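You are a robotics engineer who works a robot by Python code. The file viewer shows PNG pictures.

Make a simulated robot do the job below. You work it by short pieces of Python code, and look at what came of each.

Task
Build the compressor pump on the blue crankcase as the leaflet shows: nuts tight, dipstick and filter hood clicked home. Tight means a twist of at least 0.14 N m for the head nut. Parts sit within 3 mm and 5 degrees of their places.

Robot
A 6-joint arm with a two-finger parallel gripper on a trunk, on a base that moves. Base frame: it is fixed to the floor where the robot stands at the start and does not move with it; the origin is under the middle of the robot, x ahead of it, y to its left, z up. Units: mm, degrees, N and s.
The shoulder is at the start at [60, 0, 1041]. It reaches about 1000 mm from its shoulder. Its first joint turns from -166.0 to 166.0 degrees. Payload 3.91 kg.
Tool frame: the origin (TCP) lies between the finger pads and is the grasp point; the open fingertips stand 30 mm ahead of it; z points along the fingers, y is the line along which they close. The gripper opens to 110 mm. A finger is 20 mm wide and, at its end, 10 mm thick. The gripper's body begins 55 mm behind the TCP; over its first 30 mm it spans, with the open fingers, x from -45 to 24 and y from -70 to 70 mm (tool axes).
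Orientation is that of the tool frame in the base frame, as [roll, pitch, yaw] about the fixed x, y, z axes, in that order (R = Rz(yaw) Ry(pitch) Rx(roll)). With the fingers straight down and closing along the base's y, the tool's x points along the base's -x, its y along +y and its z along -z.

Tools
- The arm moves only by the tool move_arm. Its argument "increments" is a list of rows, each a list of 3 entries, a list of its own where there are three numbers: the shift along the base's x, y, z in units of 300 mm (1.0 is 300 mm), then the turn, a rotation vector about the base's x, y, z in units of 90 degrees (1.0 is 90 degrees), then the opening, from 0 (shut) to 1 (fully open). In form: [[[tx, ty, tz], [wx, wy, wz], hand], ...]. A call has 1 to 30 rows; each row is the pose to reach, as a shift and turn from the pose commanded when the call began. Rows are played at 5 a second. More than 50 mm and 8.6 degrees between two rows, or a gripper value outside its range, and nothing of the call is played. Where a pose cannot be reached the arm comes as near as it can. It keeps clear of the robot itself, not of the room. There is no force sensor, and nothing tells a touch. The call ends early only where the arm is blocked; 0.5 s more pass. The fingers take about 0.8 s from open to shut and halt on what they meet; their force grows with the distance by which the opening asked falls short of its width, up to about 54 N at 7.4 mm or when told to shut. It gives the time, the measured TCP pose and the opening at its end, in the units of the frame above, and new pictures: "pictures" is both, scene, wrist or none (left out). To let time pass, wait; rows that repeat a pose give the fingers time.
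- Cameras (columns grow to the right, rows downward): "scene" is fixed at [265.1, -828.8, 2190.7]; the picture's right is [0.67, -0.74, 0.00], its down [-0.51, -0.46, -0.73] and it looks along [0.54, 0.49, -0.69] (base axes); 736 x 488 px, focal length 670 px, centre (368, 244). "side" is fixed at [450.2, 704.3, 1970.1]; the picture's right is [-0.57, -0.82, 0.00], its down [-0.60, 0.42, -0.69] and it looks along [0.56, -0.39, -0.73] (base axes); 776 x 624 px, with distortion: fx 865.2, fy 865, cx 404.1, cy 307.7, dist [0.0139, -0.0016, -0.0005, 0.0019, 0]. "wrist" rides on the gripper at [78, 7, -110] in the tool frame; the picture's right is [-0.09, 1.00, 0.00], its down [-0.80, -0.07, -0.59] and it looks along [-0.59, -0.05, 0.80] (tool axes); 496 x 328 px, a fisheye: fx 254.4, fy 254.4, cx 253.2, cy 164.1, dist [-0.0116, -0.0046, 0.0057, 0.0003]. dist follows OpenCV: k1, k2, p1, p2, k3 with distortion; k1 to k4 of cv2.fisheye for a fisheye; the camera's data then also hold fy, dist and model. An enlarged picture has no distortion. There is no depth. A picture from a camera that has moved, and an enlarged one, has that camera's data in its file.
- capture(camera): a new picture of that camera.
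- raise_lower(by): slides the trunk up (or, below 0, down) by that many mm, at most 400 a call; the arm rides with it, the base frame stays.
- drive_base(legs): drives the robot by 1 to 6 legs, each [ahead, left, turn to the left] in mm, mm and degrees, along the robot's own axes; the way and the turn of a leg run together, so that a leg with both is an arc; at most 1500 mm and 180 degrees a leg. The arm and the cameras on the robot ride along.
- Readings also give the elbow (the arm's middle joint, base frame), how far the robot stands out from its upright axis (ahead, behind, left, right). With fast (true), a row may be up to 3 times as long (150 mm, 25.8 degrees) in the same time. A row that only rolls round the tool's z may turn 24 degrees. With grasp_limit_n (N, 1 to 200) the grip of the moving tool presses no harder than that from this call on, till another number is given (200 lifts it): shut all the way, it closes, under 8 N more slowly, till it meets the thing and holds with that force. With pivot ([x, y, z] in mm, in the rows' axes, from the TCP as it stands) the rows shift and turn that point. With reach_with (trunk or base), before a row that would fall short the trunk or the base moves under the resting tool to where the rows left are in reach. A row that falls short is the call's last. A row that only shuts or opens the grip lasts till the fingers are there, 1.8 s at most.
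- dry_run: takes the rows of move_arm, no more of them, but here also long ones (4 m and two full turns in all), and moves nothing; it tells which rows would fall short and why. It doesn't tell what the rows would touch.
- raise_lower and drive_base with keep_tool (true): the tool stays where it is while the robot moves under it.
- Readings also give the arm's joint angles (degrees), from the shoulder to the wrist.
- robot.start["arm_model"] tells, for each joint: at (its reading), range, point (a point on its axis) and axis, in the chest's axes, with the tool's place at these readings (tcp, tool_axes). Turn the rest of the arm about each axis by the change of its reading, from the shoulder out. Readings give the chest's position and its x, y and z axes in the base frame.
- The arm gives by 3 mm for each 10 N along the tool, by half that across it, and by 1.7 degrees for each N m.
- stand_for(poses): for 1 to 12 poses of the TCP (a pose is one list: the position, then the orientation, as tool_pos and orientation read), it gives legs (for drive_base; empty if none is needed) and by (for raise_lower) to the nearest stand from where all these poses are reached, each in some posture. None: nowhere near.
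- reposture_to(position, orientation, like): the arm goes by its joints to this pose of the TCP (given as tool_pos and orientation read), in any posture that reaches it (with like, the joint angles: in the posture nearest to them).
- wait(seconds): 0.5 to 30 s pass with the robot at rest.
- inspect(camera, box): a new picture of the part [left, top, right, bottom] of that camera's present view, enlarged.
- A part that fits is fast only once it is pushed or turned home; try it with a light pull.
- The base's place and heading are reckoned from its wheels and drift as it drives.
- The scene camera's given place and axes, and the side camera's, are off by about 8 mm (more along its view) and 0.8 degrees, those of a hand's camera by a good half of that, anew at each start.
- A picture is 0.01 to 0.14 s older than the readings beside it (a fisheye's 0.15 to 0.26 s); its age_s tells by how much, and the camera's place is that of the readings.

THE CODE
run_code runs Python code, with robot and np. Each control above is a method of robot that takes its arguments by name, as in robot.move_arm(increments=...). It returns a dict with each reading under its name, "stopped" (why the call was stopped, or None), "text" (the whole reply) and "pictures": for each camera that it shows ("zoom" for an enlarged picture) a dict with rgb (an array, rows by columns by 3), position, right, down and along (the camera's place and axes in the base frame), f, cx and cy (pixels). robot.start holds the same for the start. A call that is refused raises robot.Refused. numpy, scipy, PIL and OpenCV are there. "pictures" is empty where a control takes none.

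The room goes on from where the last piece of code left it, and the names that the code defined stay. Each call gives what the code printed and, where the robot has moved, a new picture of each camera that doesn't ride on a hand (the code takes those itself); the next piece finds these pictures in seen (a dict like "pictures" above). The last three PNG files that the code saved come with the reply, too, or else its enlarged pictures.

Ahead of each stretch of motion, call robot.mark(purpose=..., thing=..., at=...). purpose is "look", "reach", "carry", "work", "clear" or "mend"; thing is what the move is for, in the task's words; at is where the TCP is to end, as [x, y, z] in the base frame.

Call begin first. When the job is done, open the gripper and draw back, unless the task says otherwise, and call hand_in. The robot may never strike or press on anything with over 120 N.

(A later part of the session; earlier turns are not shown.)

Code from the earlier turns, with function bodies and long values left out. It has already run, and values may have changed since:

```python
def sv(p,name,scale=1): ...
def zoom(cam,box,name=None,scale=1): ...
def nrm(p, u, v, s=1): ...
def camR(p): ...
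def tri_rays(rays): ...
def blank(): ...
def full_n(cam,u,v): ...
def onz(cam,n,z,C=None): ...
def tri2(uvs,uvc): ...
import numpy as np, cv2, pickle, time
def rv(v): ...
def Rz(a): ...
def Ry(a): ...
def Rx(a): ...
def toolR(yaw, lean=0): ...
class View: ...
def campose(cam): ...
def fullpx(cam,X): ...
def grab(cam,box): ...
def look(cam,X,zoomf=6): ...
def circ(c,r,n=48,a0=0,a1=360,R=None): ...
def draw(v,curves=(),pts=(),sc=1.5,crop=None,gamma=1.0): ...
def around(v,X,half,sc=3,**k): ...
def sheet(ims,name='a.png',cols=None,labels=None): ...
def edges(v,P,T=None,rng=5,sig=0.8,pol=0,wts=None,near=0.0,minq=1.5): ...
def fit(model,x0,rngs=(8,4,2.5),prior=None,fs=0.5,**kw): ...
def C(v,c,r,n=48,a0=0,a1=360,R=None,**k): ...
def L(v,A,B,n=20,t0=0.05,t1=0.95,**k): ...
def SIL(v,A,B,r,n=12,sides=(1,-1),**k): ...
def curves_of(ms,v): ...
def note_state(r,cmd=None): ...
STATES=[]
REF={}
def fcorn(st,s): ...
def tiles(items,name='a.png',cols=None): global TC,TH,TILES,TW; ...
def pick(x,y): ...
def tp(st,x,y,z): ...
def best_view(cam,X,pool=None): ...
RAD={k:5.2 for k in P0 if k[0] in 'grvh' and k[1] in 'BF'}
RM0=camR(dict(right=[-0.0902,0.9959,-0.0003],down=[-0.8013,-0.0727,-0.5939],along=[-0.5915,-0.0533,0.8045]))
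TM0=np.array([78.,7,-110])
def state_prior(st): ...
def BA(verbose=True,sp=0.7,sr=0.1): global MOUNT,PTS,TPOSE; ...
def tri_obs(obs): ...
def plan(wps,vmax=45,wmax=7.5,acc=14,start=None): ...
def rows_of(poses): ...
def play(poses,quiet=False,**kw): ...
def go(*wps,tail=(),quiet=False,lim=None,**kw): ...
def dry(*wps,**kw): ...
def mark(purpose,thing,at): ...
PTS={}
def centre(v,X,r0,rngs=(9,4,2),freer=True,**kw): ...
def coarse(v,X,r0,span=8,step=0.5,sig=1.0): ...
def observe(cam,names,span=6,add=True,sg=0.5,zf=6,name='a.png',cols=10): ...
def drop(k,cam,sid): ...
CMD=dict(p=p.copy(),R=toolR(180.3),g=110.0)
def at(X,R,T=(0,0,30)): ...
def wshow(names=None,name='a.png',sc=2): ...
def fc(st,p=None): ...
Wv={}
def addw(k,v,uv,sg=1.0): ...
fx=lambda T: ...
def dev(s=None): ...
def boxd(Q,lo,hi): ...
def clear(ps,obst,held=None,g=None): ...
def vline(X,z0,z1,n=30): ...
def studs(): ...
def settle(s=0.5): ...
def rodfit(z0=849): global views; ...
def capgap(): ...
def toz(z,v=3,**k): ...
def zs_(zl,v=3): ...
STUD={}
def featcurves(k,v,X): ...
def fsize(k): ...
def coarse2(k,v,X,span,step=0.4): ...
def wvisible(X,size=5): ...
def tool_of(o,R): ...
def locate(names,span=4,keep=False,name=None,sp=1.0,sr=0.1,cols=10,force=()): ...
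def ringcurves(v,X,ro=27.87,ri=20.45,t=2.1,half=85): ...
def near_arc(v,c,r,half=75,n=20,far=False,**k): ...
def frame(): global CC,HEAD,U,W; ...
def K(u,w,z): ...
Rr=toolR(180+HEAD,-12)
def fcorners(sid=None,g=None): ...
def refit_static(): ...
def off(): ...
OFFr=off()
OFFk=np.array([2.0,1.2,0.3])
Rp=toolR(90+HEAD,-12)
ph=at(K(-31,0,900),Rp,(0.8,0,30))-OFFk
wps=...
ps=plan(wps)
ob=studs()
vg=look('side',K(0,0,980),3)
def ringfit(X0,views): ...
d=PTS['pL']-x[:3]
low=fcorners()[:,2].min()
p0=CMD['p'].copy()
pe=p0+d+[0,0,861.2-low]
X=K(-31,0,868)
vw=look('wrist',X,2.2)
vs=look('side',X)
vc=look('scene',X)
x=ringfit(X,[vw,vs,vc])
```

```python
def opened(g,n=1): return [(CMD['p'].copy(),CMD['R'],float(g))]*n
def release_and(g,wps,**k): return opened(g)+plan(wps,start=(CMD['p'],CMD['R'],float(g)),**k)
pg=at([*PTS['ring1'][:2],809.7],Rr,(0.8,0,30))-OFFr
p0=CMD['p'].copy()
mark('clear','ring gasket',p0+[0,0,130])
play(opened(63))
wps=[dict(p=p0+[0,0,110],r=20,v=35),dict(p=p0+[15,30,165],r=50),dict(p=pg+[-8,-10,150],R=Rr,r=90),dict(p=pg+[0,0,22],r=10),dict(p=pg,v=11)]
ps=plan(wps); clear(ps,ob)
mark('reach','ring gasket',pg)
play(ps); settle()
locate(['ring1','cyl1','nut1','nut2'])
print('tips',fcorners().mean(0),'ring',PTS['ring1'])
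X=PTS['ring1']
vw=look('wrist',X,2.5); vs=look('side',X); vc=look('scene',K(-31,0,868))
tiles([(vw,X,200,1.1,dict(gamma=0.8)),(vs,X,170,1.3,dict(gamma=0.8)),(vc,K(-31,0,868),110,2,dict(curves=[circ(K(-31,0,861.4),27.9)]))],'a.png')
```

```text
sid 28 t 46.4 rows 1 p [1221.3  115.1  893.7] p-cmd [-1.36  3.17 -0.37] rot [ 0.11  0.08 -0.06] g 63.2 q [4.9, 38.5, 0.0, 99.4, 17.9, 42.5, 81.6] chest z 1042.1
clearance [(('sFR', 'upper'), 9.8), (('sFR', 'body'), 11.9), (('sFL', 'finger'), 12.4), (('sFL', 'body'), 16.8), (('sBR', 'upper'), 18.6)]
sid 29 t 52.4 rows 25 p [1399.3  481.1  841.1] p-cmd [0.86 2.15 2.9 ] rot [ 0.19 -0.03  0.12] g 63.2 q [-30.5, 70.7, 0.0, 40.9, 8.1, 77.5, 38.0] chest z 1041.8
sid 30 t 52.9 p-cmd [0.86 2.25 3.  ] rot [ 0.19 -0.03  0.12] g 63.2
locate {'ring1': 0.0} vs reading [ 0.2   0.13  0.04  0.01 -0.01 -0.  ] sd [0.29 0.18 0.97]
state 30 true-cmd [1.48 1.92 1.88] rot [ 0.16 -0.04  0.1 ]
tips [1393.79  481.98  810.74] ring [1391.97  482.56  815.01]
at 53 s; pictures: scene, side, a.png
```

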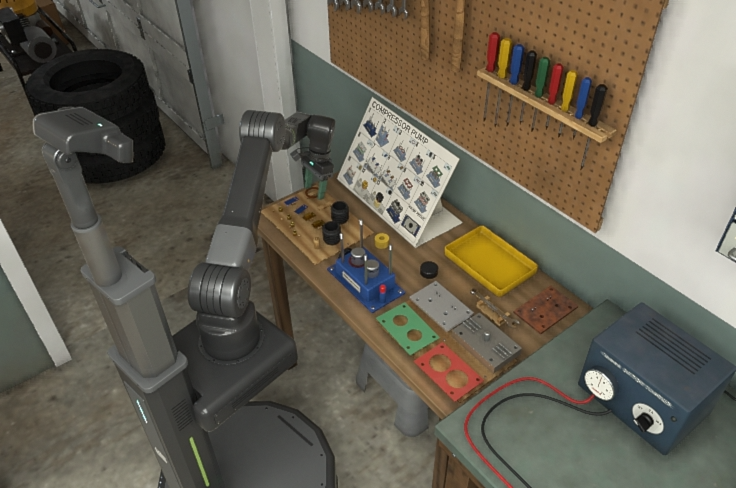

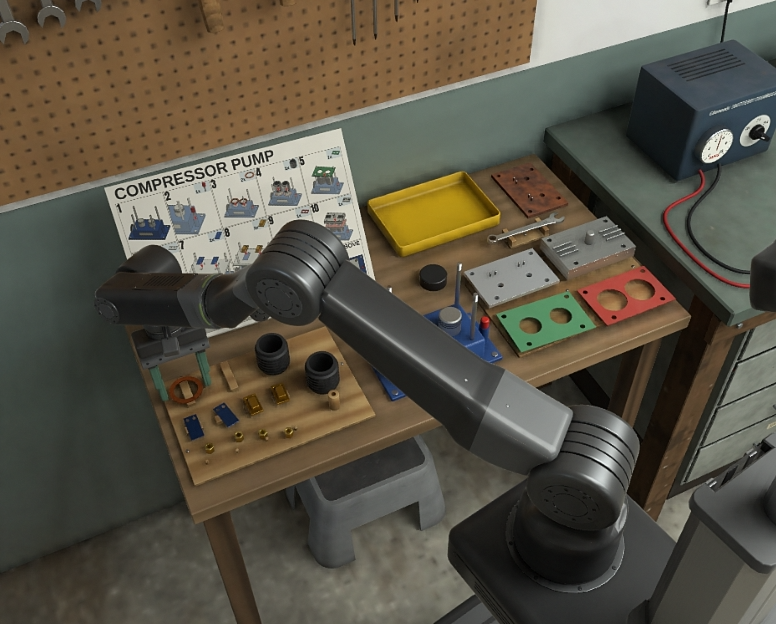

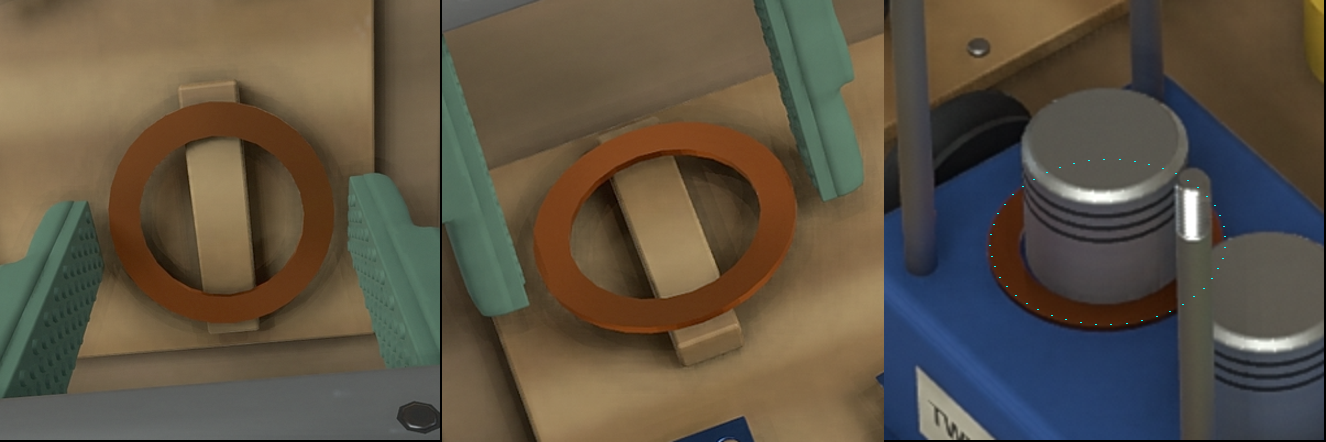

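```python
play([(CMD['p']+[-0.8,0.4,-1.0],CMD['R'],63.0),(CMD['p']+[-0.8,0.4,-1.0],CMD['R'],0.0)],grasp_limit_n=20)
assert 52<STATES[-1]['g']<57
Rp2=toolR(270+HEAD,-12)
OFFk=np.array([2.0,1.3,-0.3])
ph=at(K(31,0,899),Rp2,(0.8,0,30))-OFFk
p0=CMD['p'].copy()
wps=[dict(p=p0+[0,0,15],v=12,r=5),dict(p=p0+[-15,-20,150],r=90),dict(p=[ph[0]+10,ph[1]+20,1070],R=Rp2,r=60),dict(p=ph+[0,0,80],r=20),dict(p=ph+[0,0,20],v=30,r=5),dict(p=ph,v=12)]
ps=plan(wps)
clear(ps,ob,held=([-22,-22,18],[22,22,34]),g=55)
clear([(at(K(31,0,863),Rp2,(0.8,0,30)),Rp2,63)],ob)
mark('carry','ring gasket',ph)
play(ps); settle()
X=K(31,0,900)
vw=look('wrist',X,2.2); vs=look('side',X); vc=look('scene',X)
locate(['sFR','bFR','hood','pR','gBL','vFL'][:2]+['pR','gBL','vFL','vBL'])
x=ringfit(K(31,0,903.5),[vw,vs,vc]); print(x[:3]-PTS['pR'])
```

```text
sid 31 t 54.6 rows 2 p [1399.1  480.4  838.7] p-cmd [1.46 1.05 1.5 ] rot [ 0.19 -0.03  0.12] g 55.2 q [-30.6, 70.9, 0.0, 40.8, 8.1, 77.3, 38.0] chest z 1041.9
clearance [(('sFR', 'finger'), 8.5), (('sFR', 'held'), 9.6), (('sBR', 'held'), 16.8), (('sBR', 'finger'), 19.6), (('sFL', 'body'), 21.7)]
clearance [(('sFL', 'upper'), 7.4), (('sFR', 'finger'), 10.1), (('sFL', 'body'), 12.6), (('sFR', 'body'), 14.1), (('sFR', 'upper'), 16.0)]
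sid 32 t 60.6 rows 25 p [1212.3   66.2  929.4] p-cmd [-1.5   0.5   0.92] rot [0.03 0.19 0.18] g 55.2 q [-0.2, 34.7, 0.0, 104.5, -17.0, 44.4, -67.5] chest z 1040.1
sid 33 t 61.1 p-cmd [-1.6   0.4   0.82] rot [0.03 0.19 0.18] g 55.2
locate {'sFR': 1.3, 'bFR': 0.9, 'pR': 7.8, 'vBL': 0.5} vs reading [ 0.18  0.19  0.25 -1.38  1.82 -0.61] sd [0.19 0.14 0.39]
state 33 true-cmd [-0.27  0.91  0.6 ] rot [-0.01  0.28  0.18]
ring [1212.26   59.88  906.29   -0.13    0.28] 0.22 0.97
[-2.38 -0.2  11.09]
at 61 s; pictures: scene, side, a.png
```

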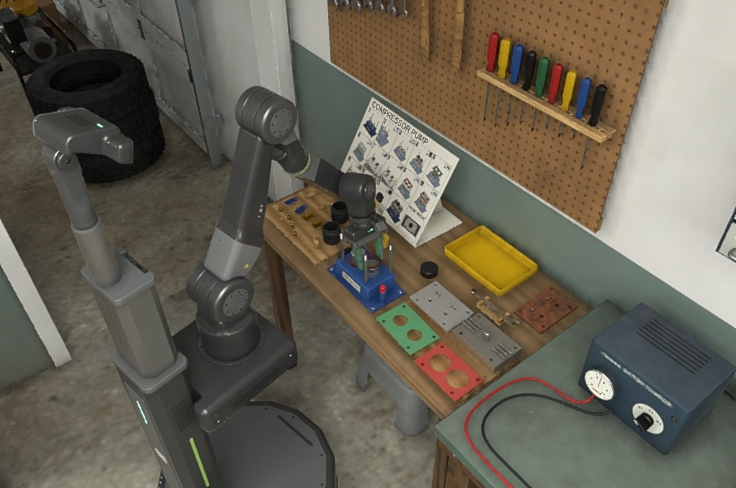

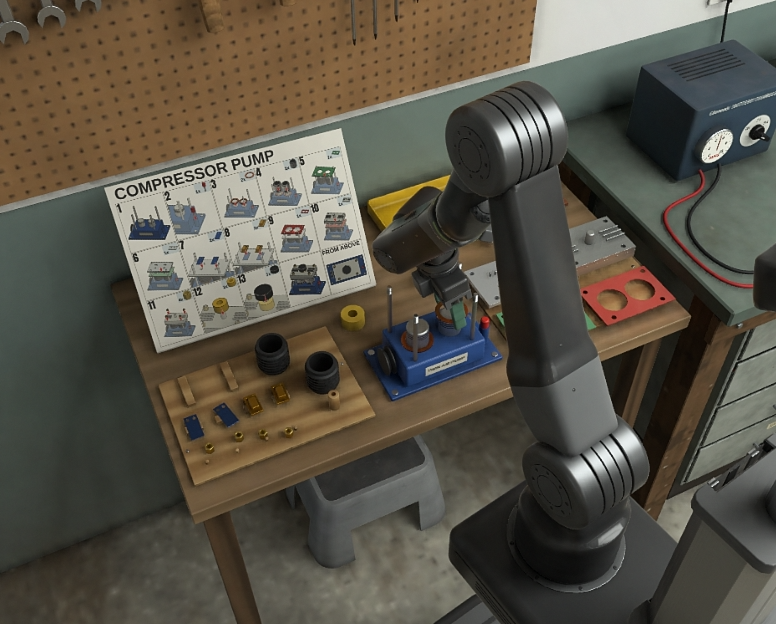

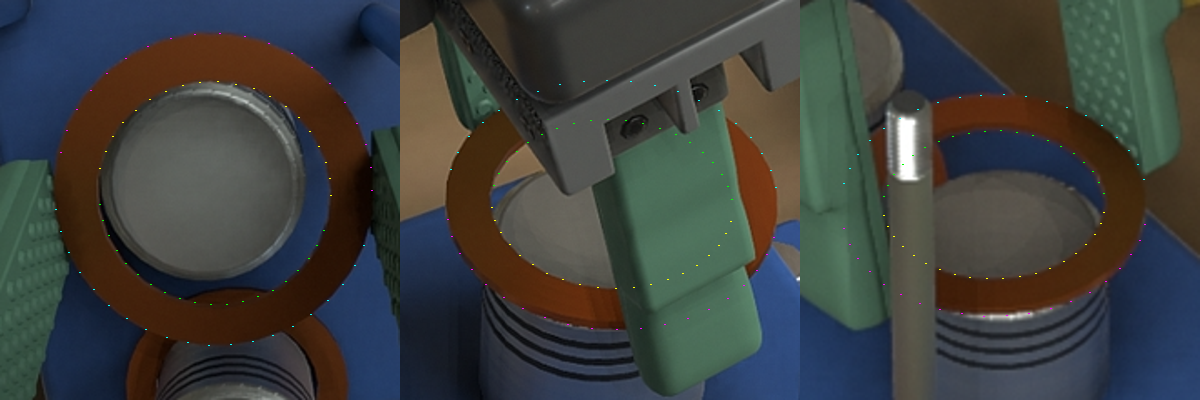

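```python
d=PTS['pR']-x[:3]; d[2]=0
low=fcorners()[:,2].min(); print(low)
p0=CMD['p'].copy(); pe=p0+d+[0,0,860.8-low]
mark('carry','ring gasket',pe)
go(dict(p=p0+d+[0,0,-5],r=2,v=5),dict(p=p0+d+[0,0,-14],v=4,r=2),dict(p=pe,v=9)); settle()
X=K(31,0,868)
vw=look('wrist',X,2.2); vs=look('side',X); vc=look('scene',X)
locate(['bFR','vBL'])
x=ringfit(X,[vw,vs,vc]); print(x[:3]-PTS['pR'])
CYL={};items=[]
for k in ('cyl1','cyl2'):
    X=PTS[k]; vs_=[REF['s3'],REF['c2']]+([Wv['dst']] if k=='cyl2' else [])
    def m(x):
        o=[]
        for v in vs_:
            o+=[C(v,x[:3],x[3],40,minq=0.7),near_arc(v,x[:3],x[4],60,far=True),near_arc(v,[x[0],x[1],x[6]],x[7],50)]+SIL(v,[x[0],x[1],815],[x[0],x[1],848],x[5],20)
        return o
    x,info=fit(m,[*X,20.3,25.3,28.5,805,25.3],rngs=(6,4,2),prior=lambda y:(y[7]-y[4])*5); CYL[k]=x; print(k,x,X,round(info['med'],2),round(info['inl'],2))
    ms=m(x); items+=[(v,X-[0,0,25],h,200/h,dict(curves=curves_of(ms,v),gamma=0.6)) for v,h in zip(vs_[:2],(120,80))]
tiles(items,'b.png',4)
```

```text
897.5763009686857
sid 34 t 63.2 rows 7 p [1215.7   67.   892.5] p-cmd [-0.48  1.09  0.8 ] rot [-0.1   0.61 -0.01] g 55.2 q [-0.3, 39.8, 0.0, 105.1, -19.2, 39.3, -64.5] chest z 1040.1
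sid 35 t 63.7 p-cmd [-0.48  1.09  0.7 ] rot [-0.02  0.5  -0.09] g 55.2
locate {'bFR': 0.1} vs reading [ 0.48  0.29 -0.12  0.1  -0.14  0.03] sd [0.31 0.23 0.98]
state 35 true-cmd [ 0.67  1.14 -0.52] rot [-0.08  0.49 -0.03]
ring [1215.48   60.4   868.4    -7.65    1.75] 0.41 0.85
[  0.84   0.32 -26.8 ]
cyl1 [1361.3   330.58  860.07   20.26   24.87   28.31  805.11   24.87] [1361.44  330.67  860.39] 0.13 0.98
cyl2 [1276.79  281.87  860.05   20.24   24.86   28.32  805.1    24.85] [1277.03  281.96  860.39] 0.16 0.93
at 64 s; pictures: scene, side, a.png, b.png
```

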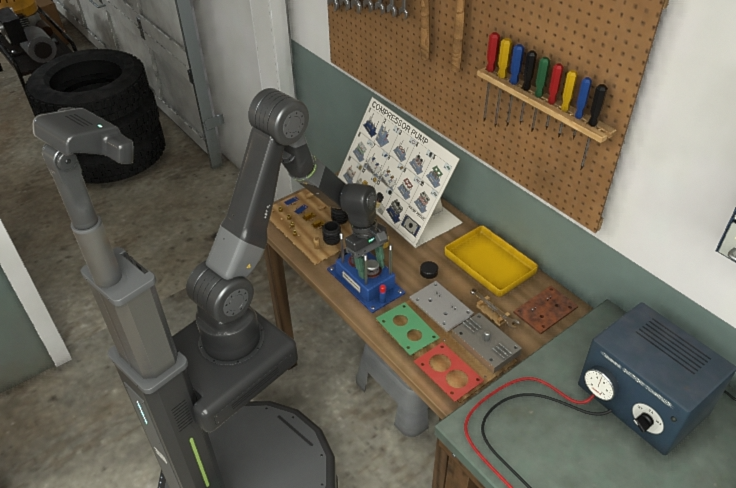

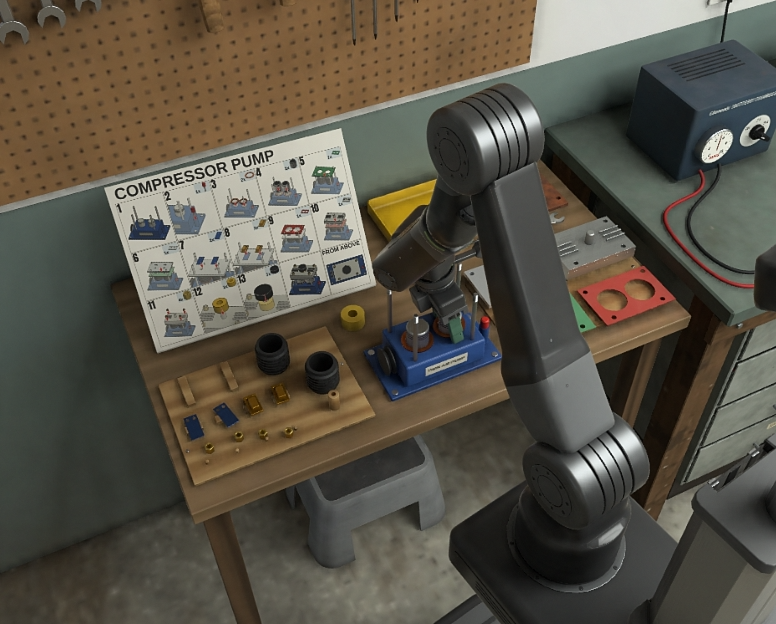

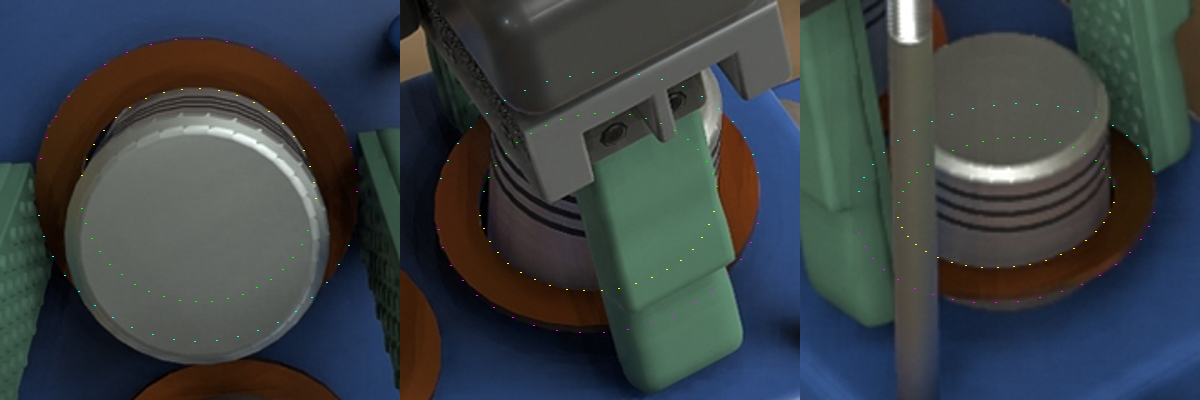

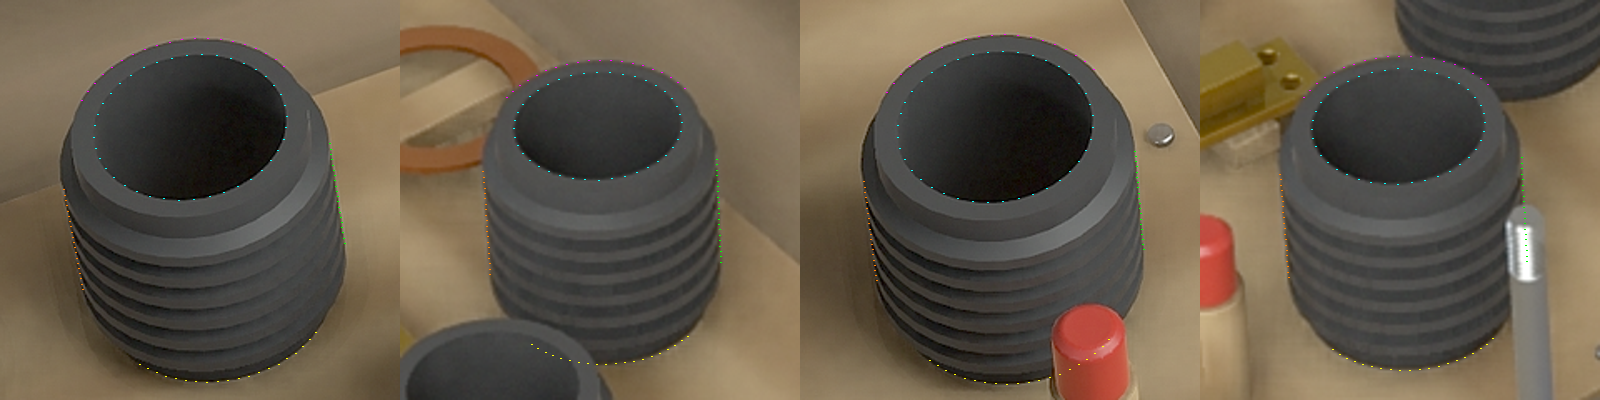

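```python
for k in CYL: PTS[k]=CYL[k][:3].copy()
p0=CMD['p'].copy()
mark('clear','ring gasket',p0+[0,0,130])
play(opened(63),quiet=True)
Rc=toolR(180+HEAD,0); OFFc=np.array([0.8,2.0,0.5])
pg=at([*PTS['cyl2'][:2],835.5],Rc)-OFFc
wps=[dict(p=p0+[0,0,110],r=20,v=35),dict(p=p0+[10,30,160],r=50),dict(p=pg+[0,-10,175],R=Rc,g=70,r=70),dict(p=pg+[0,0,40],r=10),dict(p=pg,v=18)]
ps=plan(wps); ob=studs(); ob['cyl']=(np.vstack([circ(PTS['cyl1']-[0,0,9],29,16)]),0); clear(ps,ob)
mark('reach','cylinder',pg)
play(ps+[(pg,Rc,0.)],grasp_limit_n=45); settle()
locate(['nut4','nut3','bFL','cyl1','filt'])
print('tips',fcorners().mean(0),PTS['cyl2'])
X=PTS['cyl2']-[0,0,20]
vw=look('wrist',X,2); vs=look('side',X); vc=look('scene',K(0,0,875))
tiles([(vw,X,200,1.1,dict(gamma=0.7)),(vs,X,170,1.3,dict(gamma=0.7)),(vc,K(0,0,875),150,1.5,dict(curves=[circ(K(-31,0,861.4),27.9),circ(K(31,0,861.4),27.9)]))],'a.png')
```

```text
clearance [(('sFR', 'finger'), 9.0), (('sFL', 'upper'), 10.8), (('sFR', 'body'), 13.0), (('sFL', 'body'), 14.9), (('sBR', 'finger'), 20.1)]
sid 37 t 71.4 rows 27 p [1276.4  283.2  866.6] p-cmd [0.41 3.33 1.6 ] rot [ 0.02  0.1  -0.18] g 56.3 q [-21.0, 46.6, 0.0, 91.3, 0.1, 42.1, 30.9] chest z 1040.8
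sid 38 t 71.9 p-cmd [0.41 3.33 1.6 ] rot [ 0.02  0.1  -0.18] g 56.3
locate {'nut3': 0.1, 'bFL': 0.0} vs reading [ 0.14 -0.45 -0.25 -0.17 -0.04 -0.23] sd [0.12 0.23 0.17]
state 38 true-cmd [1.19 2.29 0.48] rot [ 0.02  0.09 -0.13]
tips [1277.13  282.18  835.48] [1276.79  281.87  860.05]
at 72 s; pictures: scene, side, a.png
```

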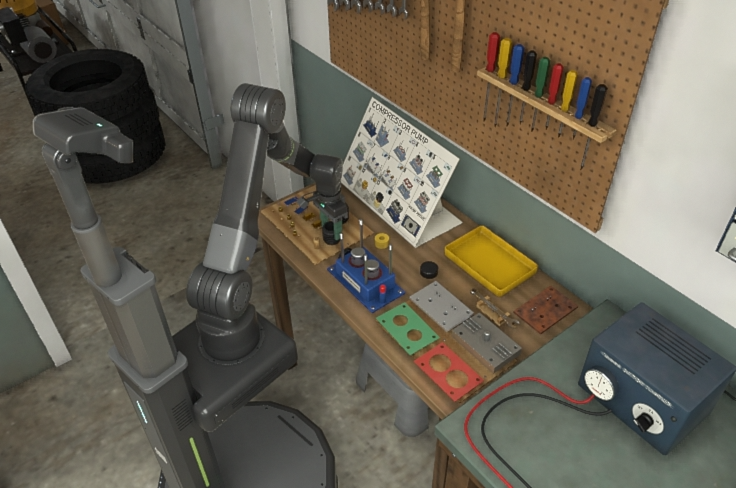

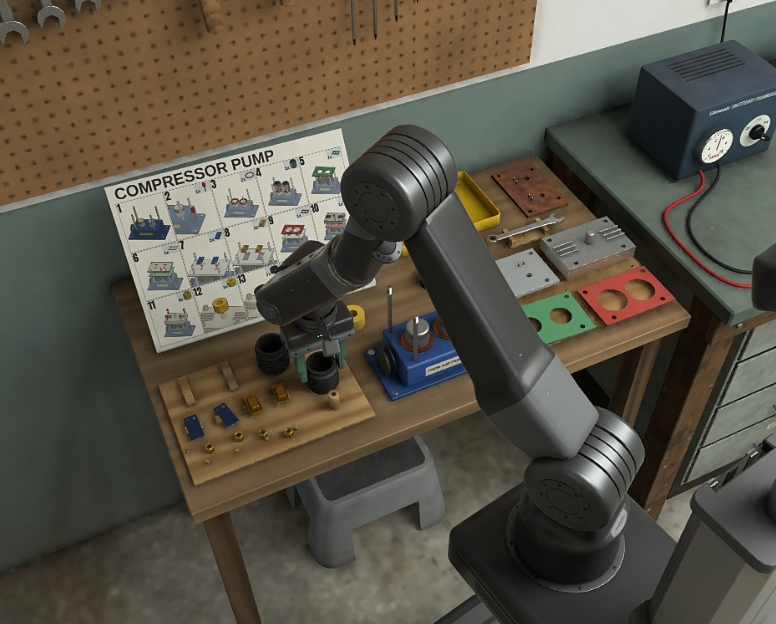

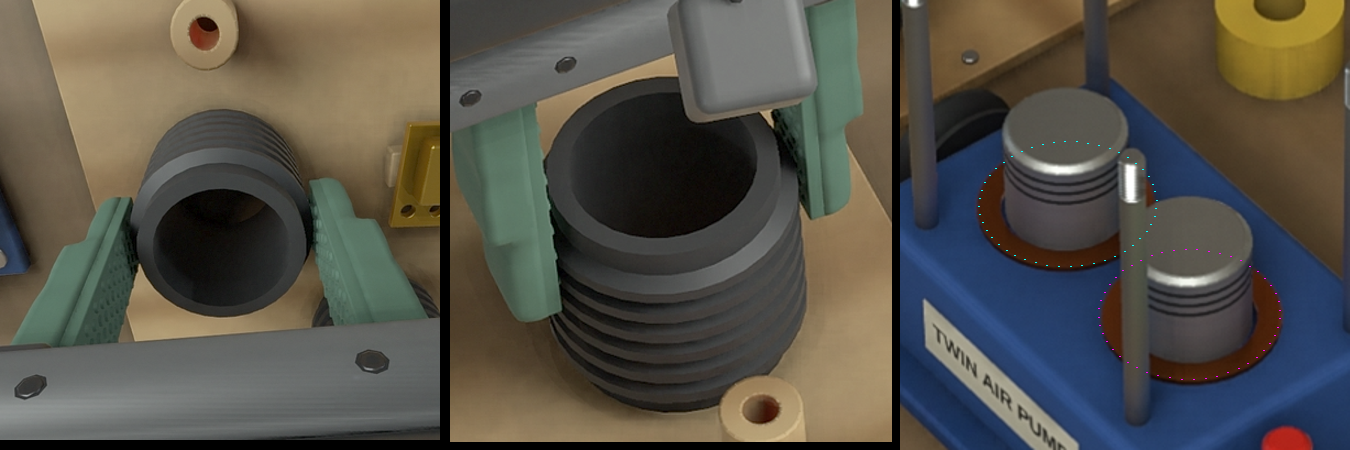

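```python
lib7=r'''
def cylfit(X0,views,hs=(150,130,90),name='a.png'):
    # X0: centre of the cylinder's foot
    def m(x):
        R=rv(np.array([x[3],x[4],0])*0.01745);o=[];B=np.array(x[:3]);ax=R[:,2];T=B+55*ax
        for v in views:
            o+=[C(v,T,20.27,40,R=R,minq=0.7)]
            if v.cam!='wrist': o+=SIL(v,B+8*ax,B+44*ax,28.35,20)+[near_arc(v,B,24.87,45,R=R)]
            else: o+=[near_arc(v,T,24.87,70,far=True,R=R)]
        return o
    x,info=fit(m,[*X0,0,0],rngs=(9,5,2.5),prior=lambda y:np.array(y[3:])*1.0); print('cyl',x,round(info['med'],2),round(info['inl'],2))
    ms=m(x); tiles([(v,X0+[0,0,30],h,220/h,dict(curves=curves_of(ms,v),gamma=0.65)) for v,h in zip(views,hs)],name)
    return x
'''
open('lib.py','a').write(lib7); exec(lib7)
Rp=toolR(90+HEAD,0)
ph=at(K(-31,0,932.4),Rp)-[1.0,2.3,0]
p0=CMD['p'].copy()
wps=[dict(p=p0+[0,0,15],v=12,r=5),dict(p=p0+[-5,-10,215],R=toolR(150+HEAD),r=70),dict(p=[ph[0],ph[1],1085],R=Rp,r=45),dict(p=ph+[0,0,20],v=30,r=5),dict(p=ph,v=12)]
ps=plan(wps); clear(ps,ob,held=([-24,-24,5],[24,24,61]),g=56)
mark('carry','cylinder',ph)
play(ps); settle()
X=K(-31,0,902)
vw=look('wrist',X+[0,0,35],2); vs=look('side',X+[0,0,20]); vc=look('scene',X+[0,0,20])
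locate(['sFL','bFL','filt'])
x=cylfit(X,[vw,vs,vc]); print(x[:3]-PTS['pL'])
```

```text
clearance [(('sFL', 'held'), 9.5), (('sFL', 'finger'), 11.6), (('sBL', 'held'), 15.2), (('sBL', 'finger'), 22.5), (('cyl', 'held'), 36.7)]
sid 39 t 77.5 rows 23 p [1225.9  119.6  962.6] p-cmd [2.01 0.67 0.2 ] rot [0.12 0.08 0.02] g 56.3 q [-2.2, 30.5, 0.0, 99.3, 0.1, 50.2, 102.0] chest z 1041.0
sid 40 t 78.0 p-cmd [1.71 0.77 0.3 ] rot [0.12 0.08 0.02] g 56.3
locate {'sFL': 1.4, 'bFL': 0.9, 'filt': 0.6} vs reading [ 0.88  0.93 -0.86 -2.07  0.71 -1.47] sd [0.21 0.23 0.31]
state 40 true-cmd [ 2.34  1.78 -0.61] rot [-0.07  0.19 -0.03]
cyl [1225.76  120.73  900.91   -0.3     0.51] 0.24 0.89
[ 0.87 -0.49  5.71]
at 78 s; pictures: scene, side, a.png
```

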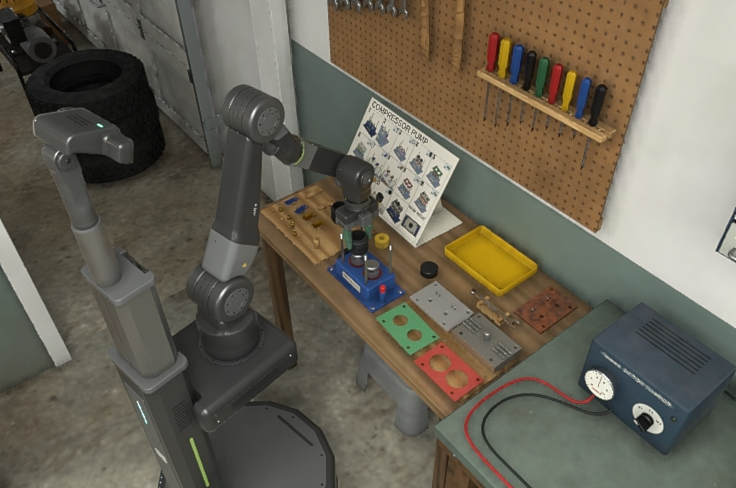

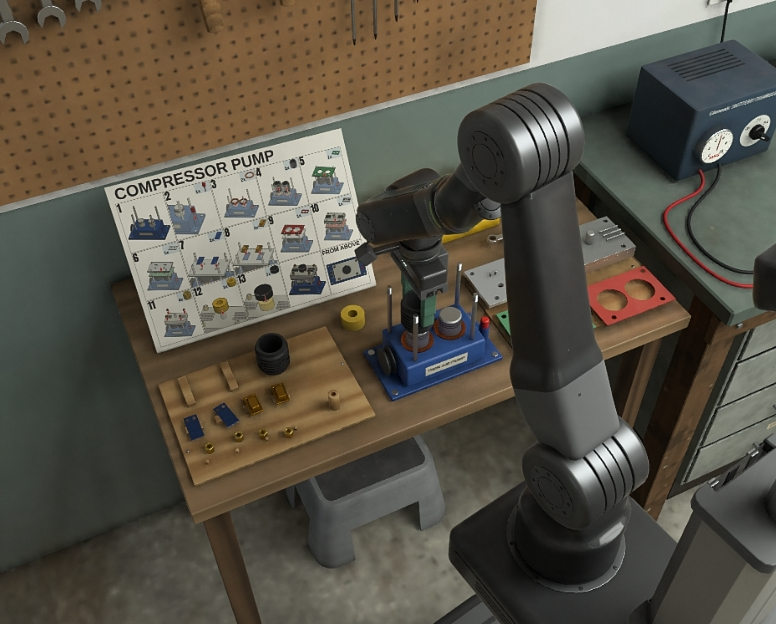

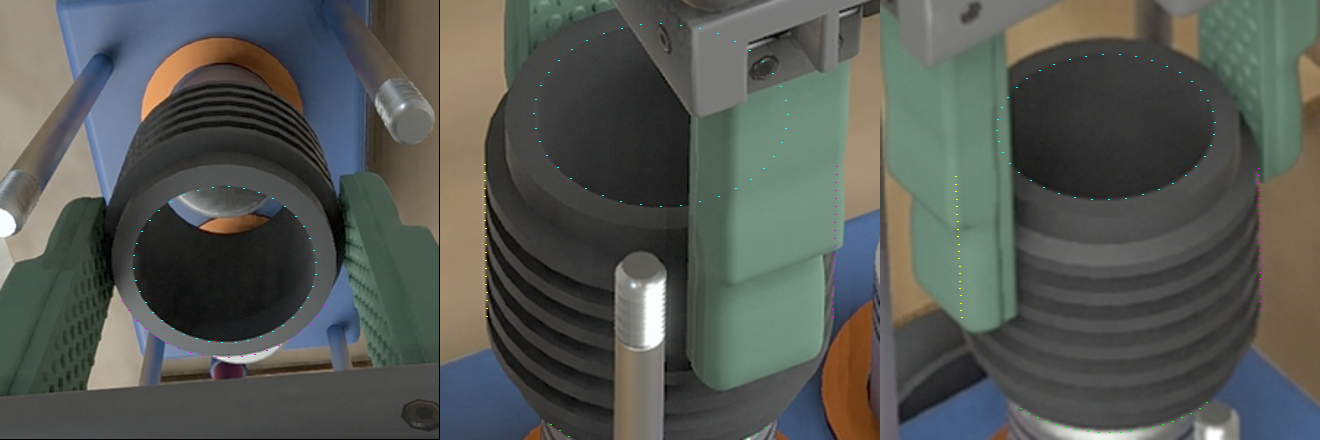

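```python
def give(): return STATES[-1]['p'][2]-CMD['p'][2]
def lower_in(d,dz_entry,dz_total,thing,v1=4,v2=9,tol=1.8):
    g0=give(); p0=CMD['p'].copy(); d=np.array([d[0],d[1],0.])
    mark('carry',thing,p0+d+[0,0,-dz_total])
    go(dict(p=p0+d+[0,0,-min(2.5,dz_entry/3)],r=1.5,v=v1),dict(p=p0+d+[0,0,-dz_entry],v=v1))
    if give()-g0>tol: print('CAUGHT',give()-g0); return False
    go(dict(p=p0+d+[0,0,-dz_total+4],v=v2,r=1),dict(p=p0+d+[0,0,-dz_total],v=4)); print('give',give()-g0)
    return True
lower_in(PTS['pL']-x[:3],13,x[2]-861.4+1.0,'cylinder'); settle()
X=K(-31,0,861.4)
vw=look('wrist',X+[0,0,35],2); vs=look('side',X+[0,0,25]); vc=look('scene',X+[0,0,25])
locate(['bFL','filt'])
x=cylfit(X,[vw,vs,vc]); print(x[:3]-X)
```

```text
sid 41 t 79.2 rows 4 p [1222.4  121.6  949.8] p-cmd [-0.62  2.18  0.4 ] rot [ 0.1  -0.02  0.02] g 56.3 q [-2.4, 31.6, 0.0, 100.3, 0.0, 48.1, 102.3] chest z 1041.0
sid 42 t 80.3 rows 4 p [1223.4  121.3  923.1] p-cmd [0.38 1.88 1.21] rot [-0.21 -0.07 -0.08] g 56.3 q [-2.5, 34.6, 0.0, 101.7, -0.2, 43.5, 102.5] chest z 1041.1
give 0.9138048630298954
sid 43 t 80.8 p-cmd [0.38 1.88 1.01] rot [-0.21 -0.07 -0.18] g 56.3
locate {'bFL': 0.1, 'filt': 0.0} vs reading [-0.3   0.25  0.19  0.1   0.1   0.31] sd [0.25 0.21 0.25]
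state 43 true-cmd [0.7  1.92 0.69] rot [-0.13 -0.06 -0.02]
cyl [1223.62  121.11  861.65   -0.63    0.23] 0.31 0.84
[-1.27 -0.11  0.25]
at 81 s; pictures: scene, side, a.png
```

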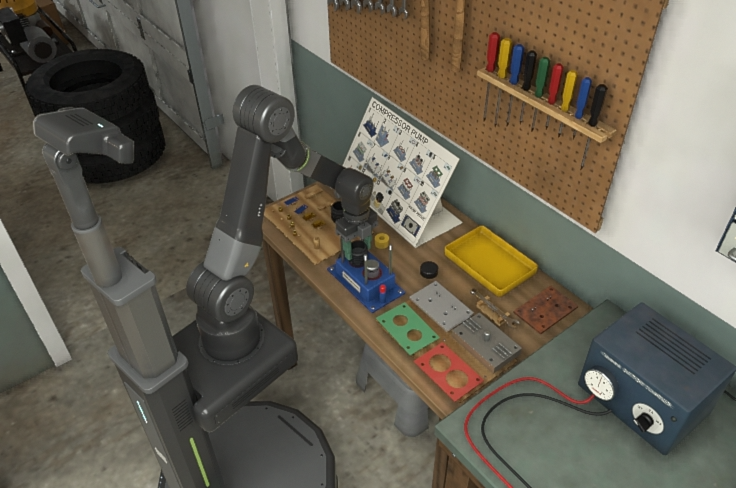

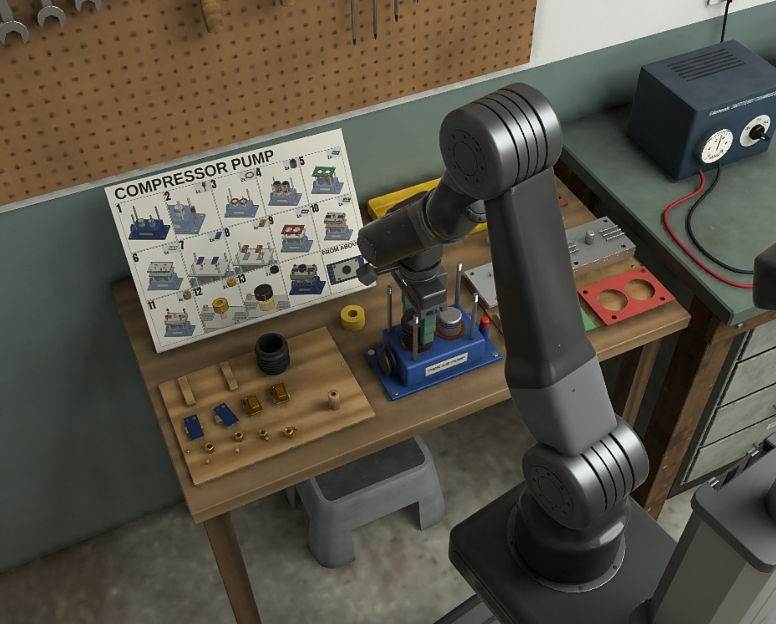

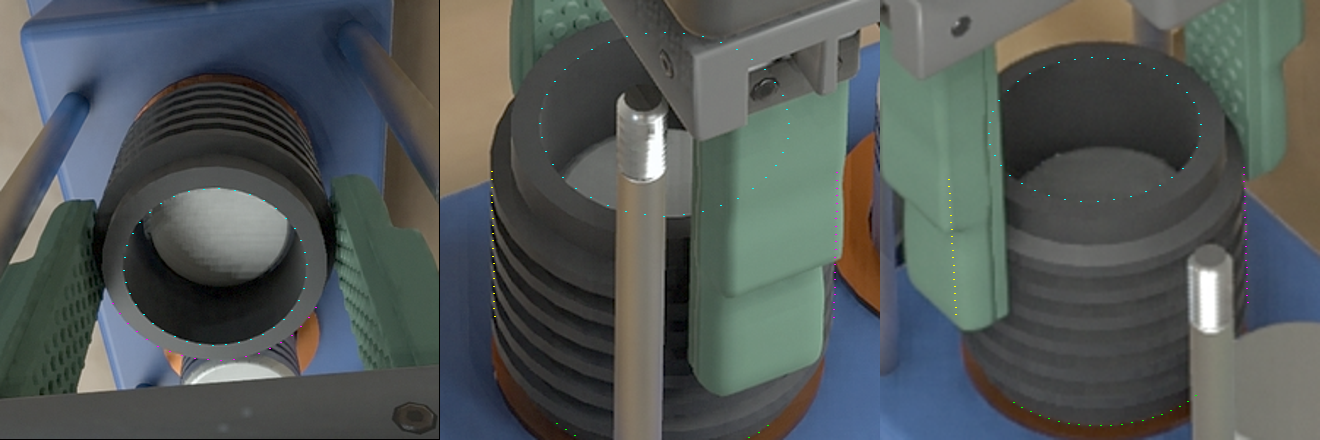

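```python
p0=CMD['p'].copy()
mark('clear','cylinder',p0+[0,0,110])
play(opened(66),quiet=True)
pg=at([*PTS['cyl1'][:2],835.5],Rc)-[1.0,2.3,0.8]
wps=[dict(p=p0+[0,0,90],r=20,v=35),dict(p=p0+[15,30,130],r=40),dict(p=pg+[-5,-10,160],R=Rc,g=70,r=80),dict(p=pg+[0,0,40],r=10),dict(p=pg,v=18)]
ps=plan(wps); ob=studs(); clear(ps,ob)
mark('reach','cylinder',pg)
play(ps+[(pg,Rc,0.)],grasp_limit_n=45)
assert 54<STATES[-1]['g']<58
Rp=toolR(270+HEAD,0)
ph=at(K(31,0,931.5),Rp)-[0.3,1.3,0]
p0=CMD['p'].copy()
wps=[dict(p=p0+[0,0,15],v=12,r=5),dict(p=p0+[-15,-30,215],R=toolR(205+HEAD),r=90),dict(p=[ph[0],ph[1],1088],R=Rp,r=45),dict(p=ph+[0,0,20],v=30,r=5),dict(p=ph,v=10)]
ps=plan(wps); ob['cyl']=(np.vstack([circ(K(-31,0,z),28.4,24) for z in (890,900,910)]),0); clear(ps,ob,held=([-24,-24,5],[24,24,61]),g=56)
mark('carry','cylinder',ph)
play(ps); settle()
X=K(31,0,901)
vw=look('wrist',X+[0,0,35],2); vs=look('side',X+[0,0,20]); vc=look('scene',X+[0,0,20])
locate(['sFR','bFR','vBL','vFL','gBL'])
x=cylfit(X,[vw,vs,vc]); print(x[:3]-PTS['pR'])
```

```text
clearance [(('sFL', 'finger'), 11.2), (('sFL', 'body'), 16.8), (('sBL', 'body'), 20.0), (('sBL', 'finger'), 22.1), (('sFR', 'body'), 39.2)]
sid 45 t 88.3 rows 25 p [1360.7  331.   867.3] p-cmd [0.4  2.72 2.6 ] rot [0.02 0.1  0.22] g 56.5 q [-22.5, 54.5, 0.0, 72.9, 0.1, 52.6, 32.1] chest z 1041.0
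clearance [(('sFR', 'finger'), 7.7), (('sFR', 'held'), 9.9), (('cyl', 'held'), 11.1), (('sBR', 'held'), 12.6), (('sBR', 'finger'), 18.8)]
sid 46 t 93.3 rows 23 p [1214.1   61.4  961.4] p-cmd [-0.24  2.62 -0.1 ] rot [ 0.2  -0.03  0.02] g 56.5 q [6.0, 30.6, 0.0, 99.5, 0.2, 49.9, -86.2] chest z 1041.7
sid 47 t 93.8 p-cmd [-1.84  2.12 -0.2 ] rot [ 0.08 -0.12  0.02] g 56.5
locate {} vs reading [0. 0. 0. 0. 0. 0.] sd [1. 1. 1.]
state 47 true-cmd [-0.19  1.83 -0.83] rot [ 0.1  -0.05  0.07]
cyl [1215.24   61.76  899.26    0.08   -0.03] 0.32 0.73
[0.6  1.68 4.06]
at 94 s; pictures: scene, side, a.png
```

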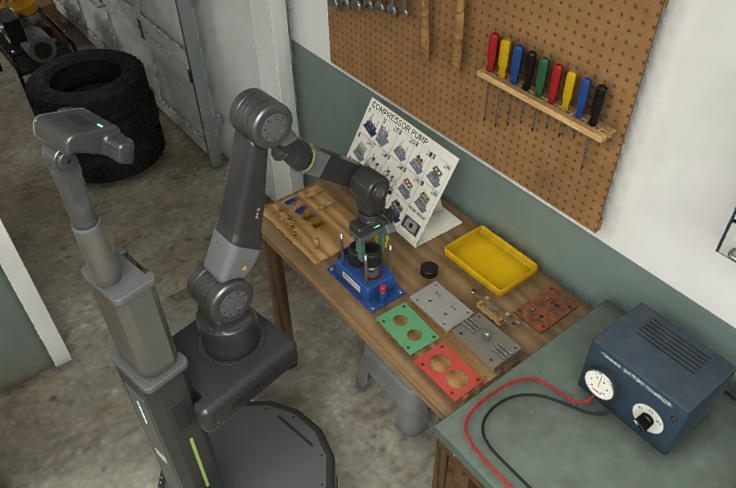

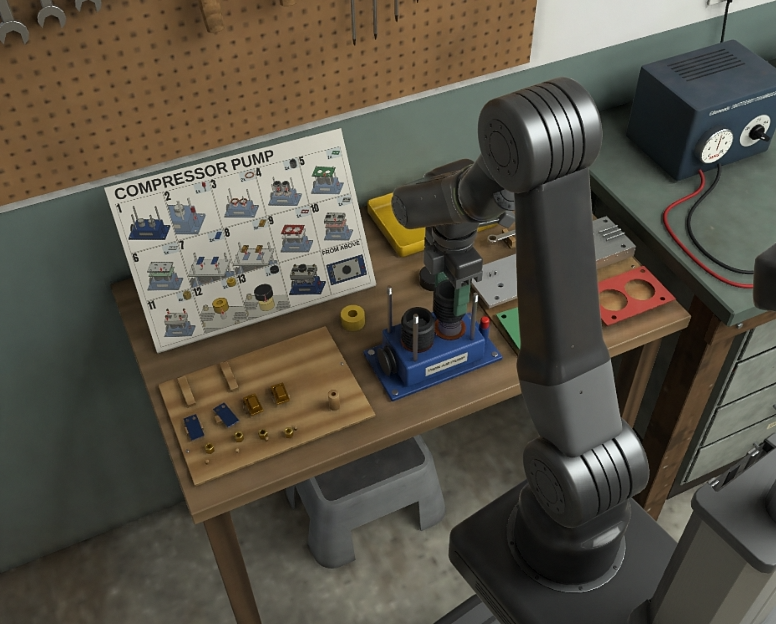

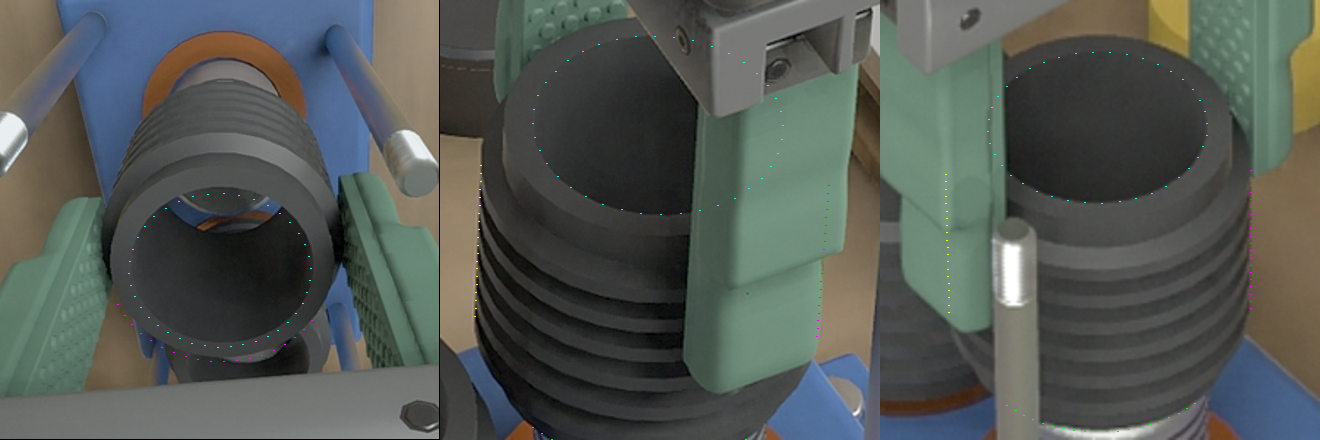

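```python
x=cylfit(x[:3],[vs,vc],hs=(130,90),name='b.png'); print(x[:3]-PTS['pR'])
ok=lower_in(PTS['pR']-x[:3],11,x[2]-861.4+1.0,'cylinder'); settle()
X=K(31,0,861.4)
vs=look('side',X+[0,0,25]); vc=look('scene',X+[0,0,25])
x=cylfit(X,[vs,vc],hs=(130,90),name='b.png'); print(x[:3]-X)
```

```text
cyl [1215.21   61.79  899.29    0.1     0.01] 0.23 0.82
[0.57 1.71 4.09]
sid 48 t 94.6 rows 3 p [1213.7   59.6  952.5] p-cmd [-0.07  2.53  2.  ] rot [ 0.08 -0.12  0.02] g 56.5 q [6.2, 31.5, 0.0, 100.0, 0.2, 48.4, -86.4] chest z 1041.7
CAUGHT 2.2000000000000455
sid 49 t 95.1 p-cmd [-0.17  2.53  2.3 ] rot [ 0.08 -0.12  0.02] g 56.5
cyl [1209.81   62.21  859.12    2.22    6.76] 0.7 0.6
[-4.83  2.13 -2.28]
at 95 s; pictures: scene, side, b.png
```

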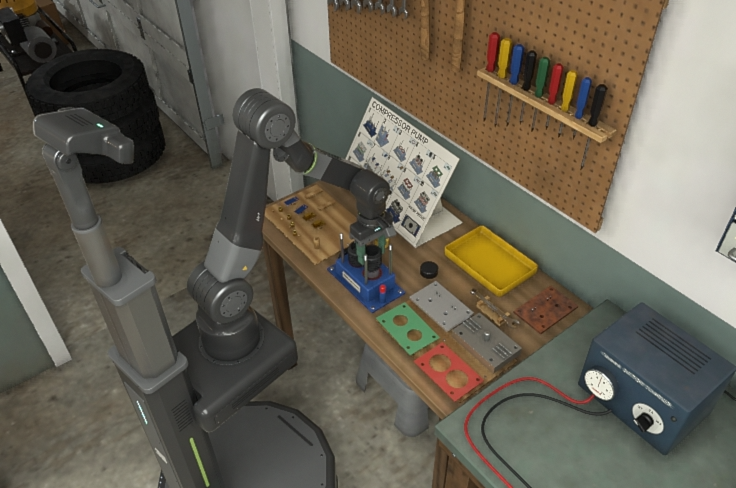

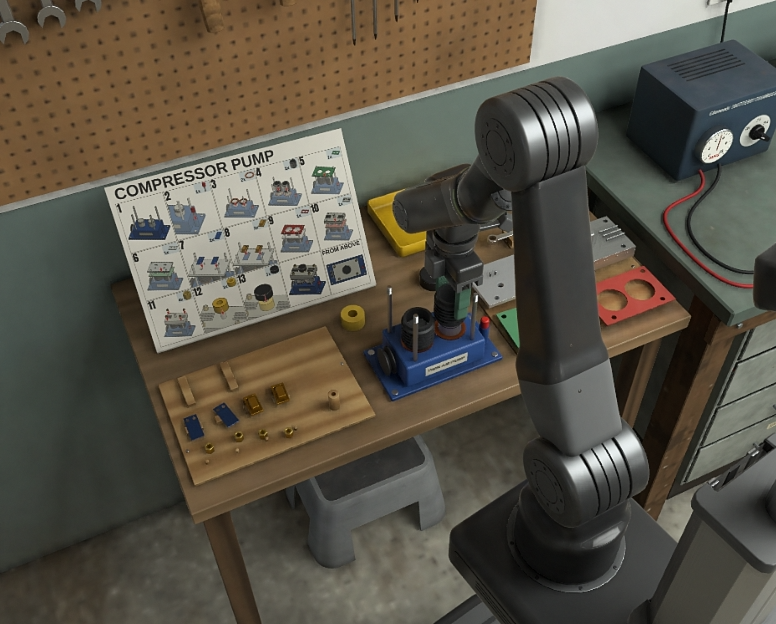

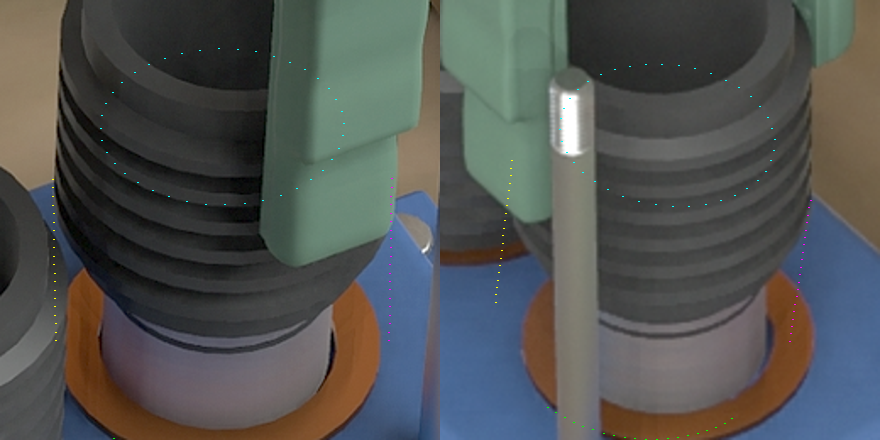

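```python
X=K(31,0,889.5)
vs=look('side',X+[0,0,25]); vc=look('scene',X+[0,0,25])
x=cylfit(X,[vs,vc],hs=(130,90),name='b.png'); print(x[:3]-PTS['pR'])
for s in range(39,50):
    st=STATES[s]; c=st['cmd']
    w=(st['wo']-st['wR']@RM0.T@TM0-c['p']) if 'wo' in st else None
    print(s,c['p'],st['p']-c['p'],w,st['q'],st['chest'])
```

```text
cyl [1214.65   60.2   889.94    0.02    0.11] 0.29 0.75
[ 0.01  0.12 -5.26]
39 [1223.89  118.93  962.4 ] [2.01 0.67 0.2 ] None [-2.2, 30.5, 0.0, 99.3, 0.1, 50.2, 102.0] [743.0, 166.1, 1041.0]
40 [1223.89  118.93  962.4 ] [1.71 0.77 0.3 ] [1.22 0.92 0.21] [-2.2, 30.5, 0.0, 99.4, 0.1, 50.2, 102.0] [743.0, 166.1, 1041.0]
41 [1223.02  119.42  949.4 ] [-0.62  2.18  0.4 ] None [-2.4, 31.6, 0.0, 100.3, 0.0, 48.1, 102.3] [743.1, 166.0, 1041.0]
42 [1223.02  119.42  921.89] [0.38 1.88 1.21] None [-2.5, 34.6, 0.0, 101.7, -0.2, 43.5, 102.5] [743.3, 165.8, 1041.1]
43 [1223.02  119.42  921.89] [0.38 1.88 1.01] [ 1.62  1.46 -0.02] [-2.4, 34.6, 0.0, 101.7, -0.2, 43.5, 102.5] [743.3, 165.8, 1041.0]
44 [1223.02  119.42  921.89] [-2.42  3.38  0.51] None [-2.5, 34.7, 0.0, 101.9, -0.2, 43.4, 102.5] [742.8, 166.2, 1041.1]
45 [1360.3   328.28  864.7 ] [0.4  2.72 2.6 ] None [-22.5, 54.5, 0.0, 72.9, 0.1, 52.6, 32.1] [743.1, 166.7, 1041.0]
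46 [1214.34   58.78  961.5 ] [-0.24  2.62 -0.1 ] None [6.0, 30.6, 0.0, 99.5, 0.2, 49.9, -86.2] [744.7, 166.4, 1041.7]
47 [1214.34   58.78  961.5 ] [-1.84  2.12 -0.2 ] [ 1.46  1.54 -1.46] [6.0, 30.5, 0.0, 99.5, 0.2, 49.9, -86.2] [744.6, 166.4, 1041.7]
48 [1213.77   57.07  950.5 ] [-0.07  2.53  2.  ] None [6.2, 31.5, 0.0, 100.0, 0.2, 48.4, -86.4] [744.7, 166.4, 1041.7]
49 [1213.77   57.07  950.5 ] [-0.17  2.53  2.3 ] None [6.2, 31.5, 0.0, 100.0, 0.2, 48.5, -86.4] [744.6, 166.4, 1041.7]
at 95 s; pictures: b.png
```

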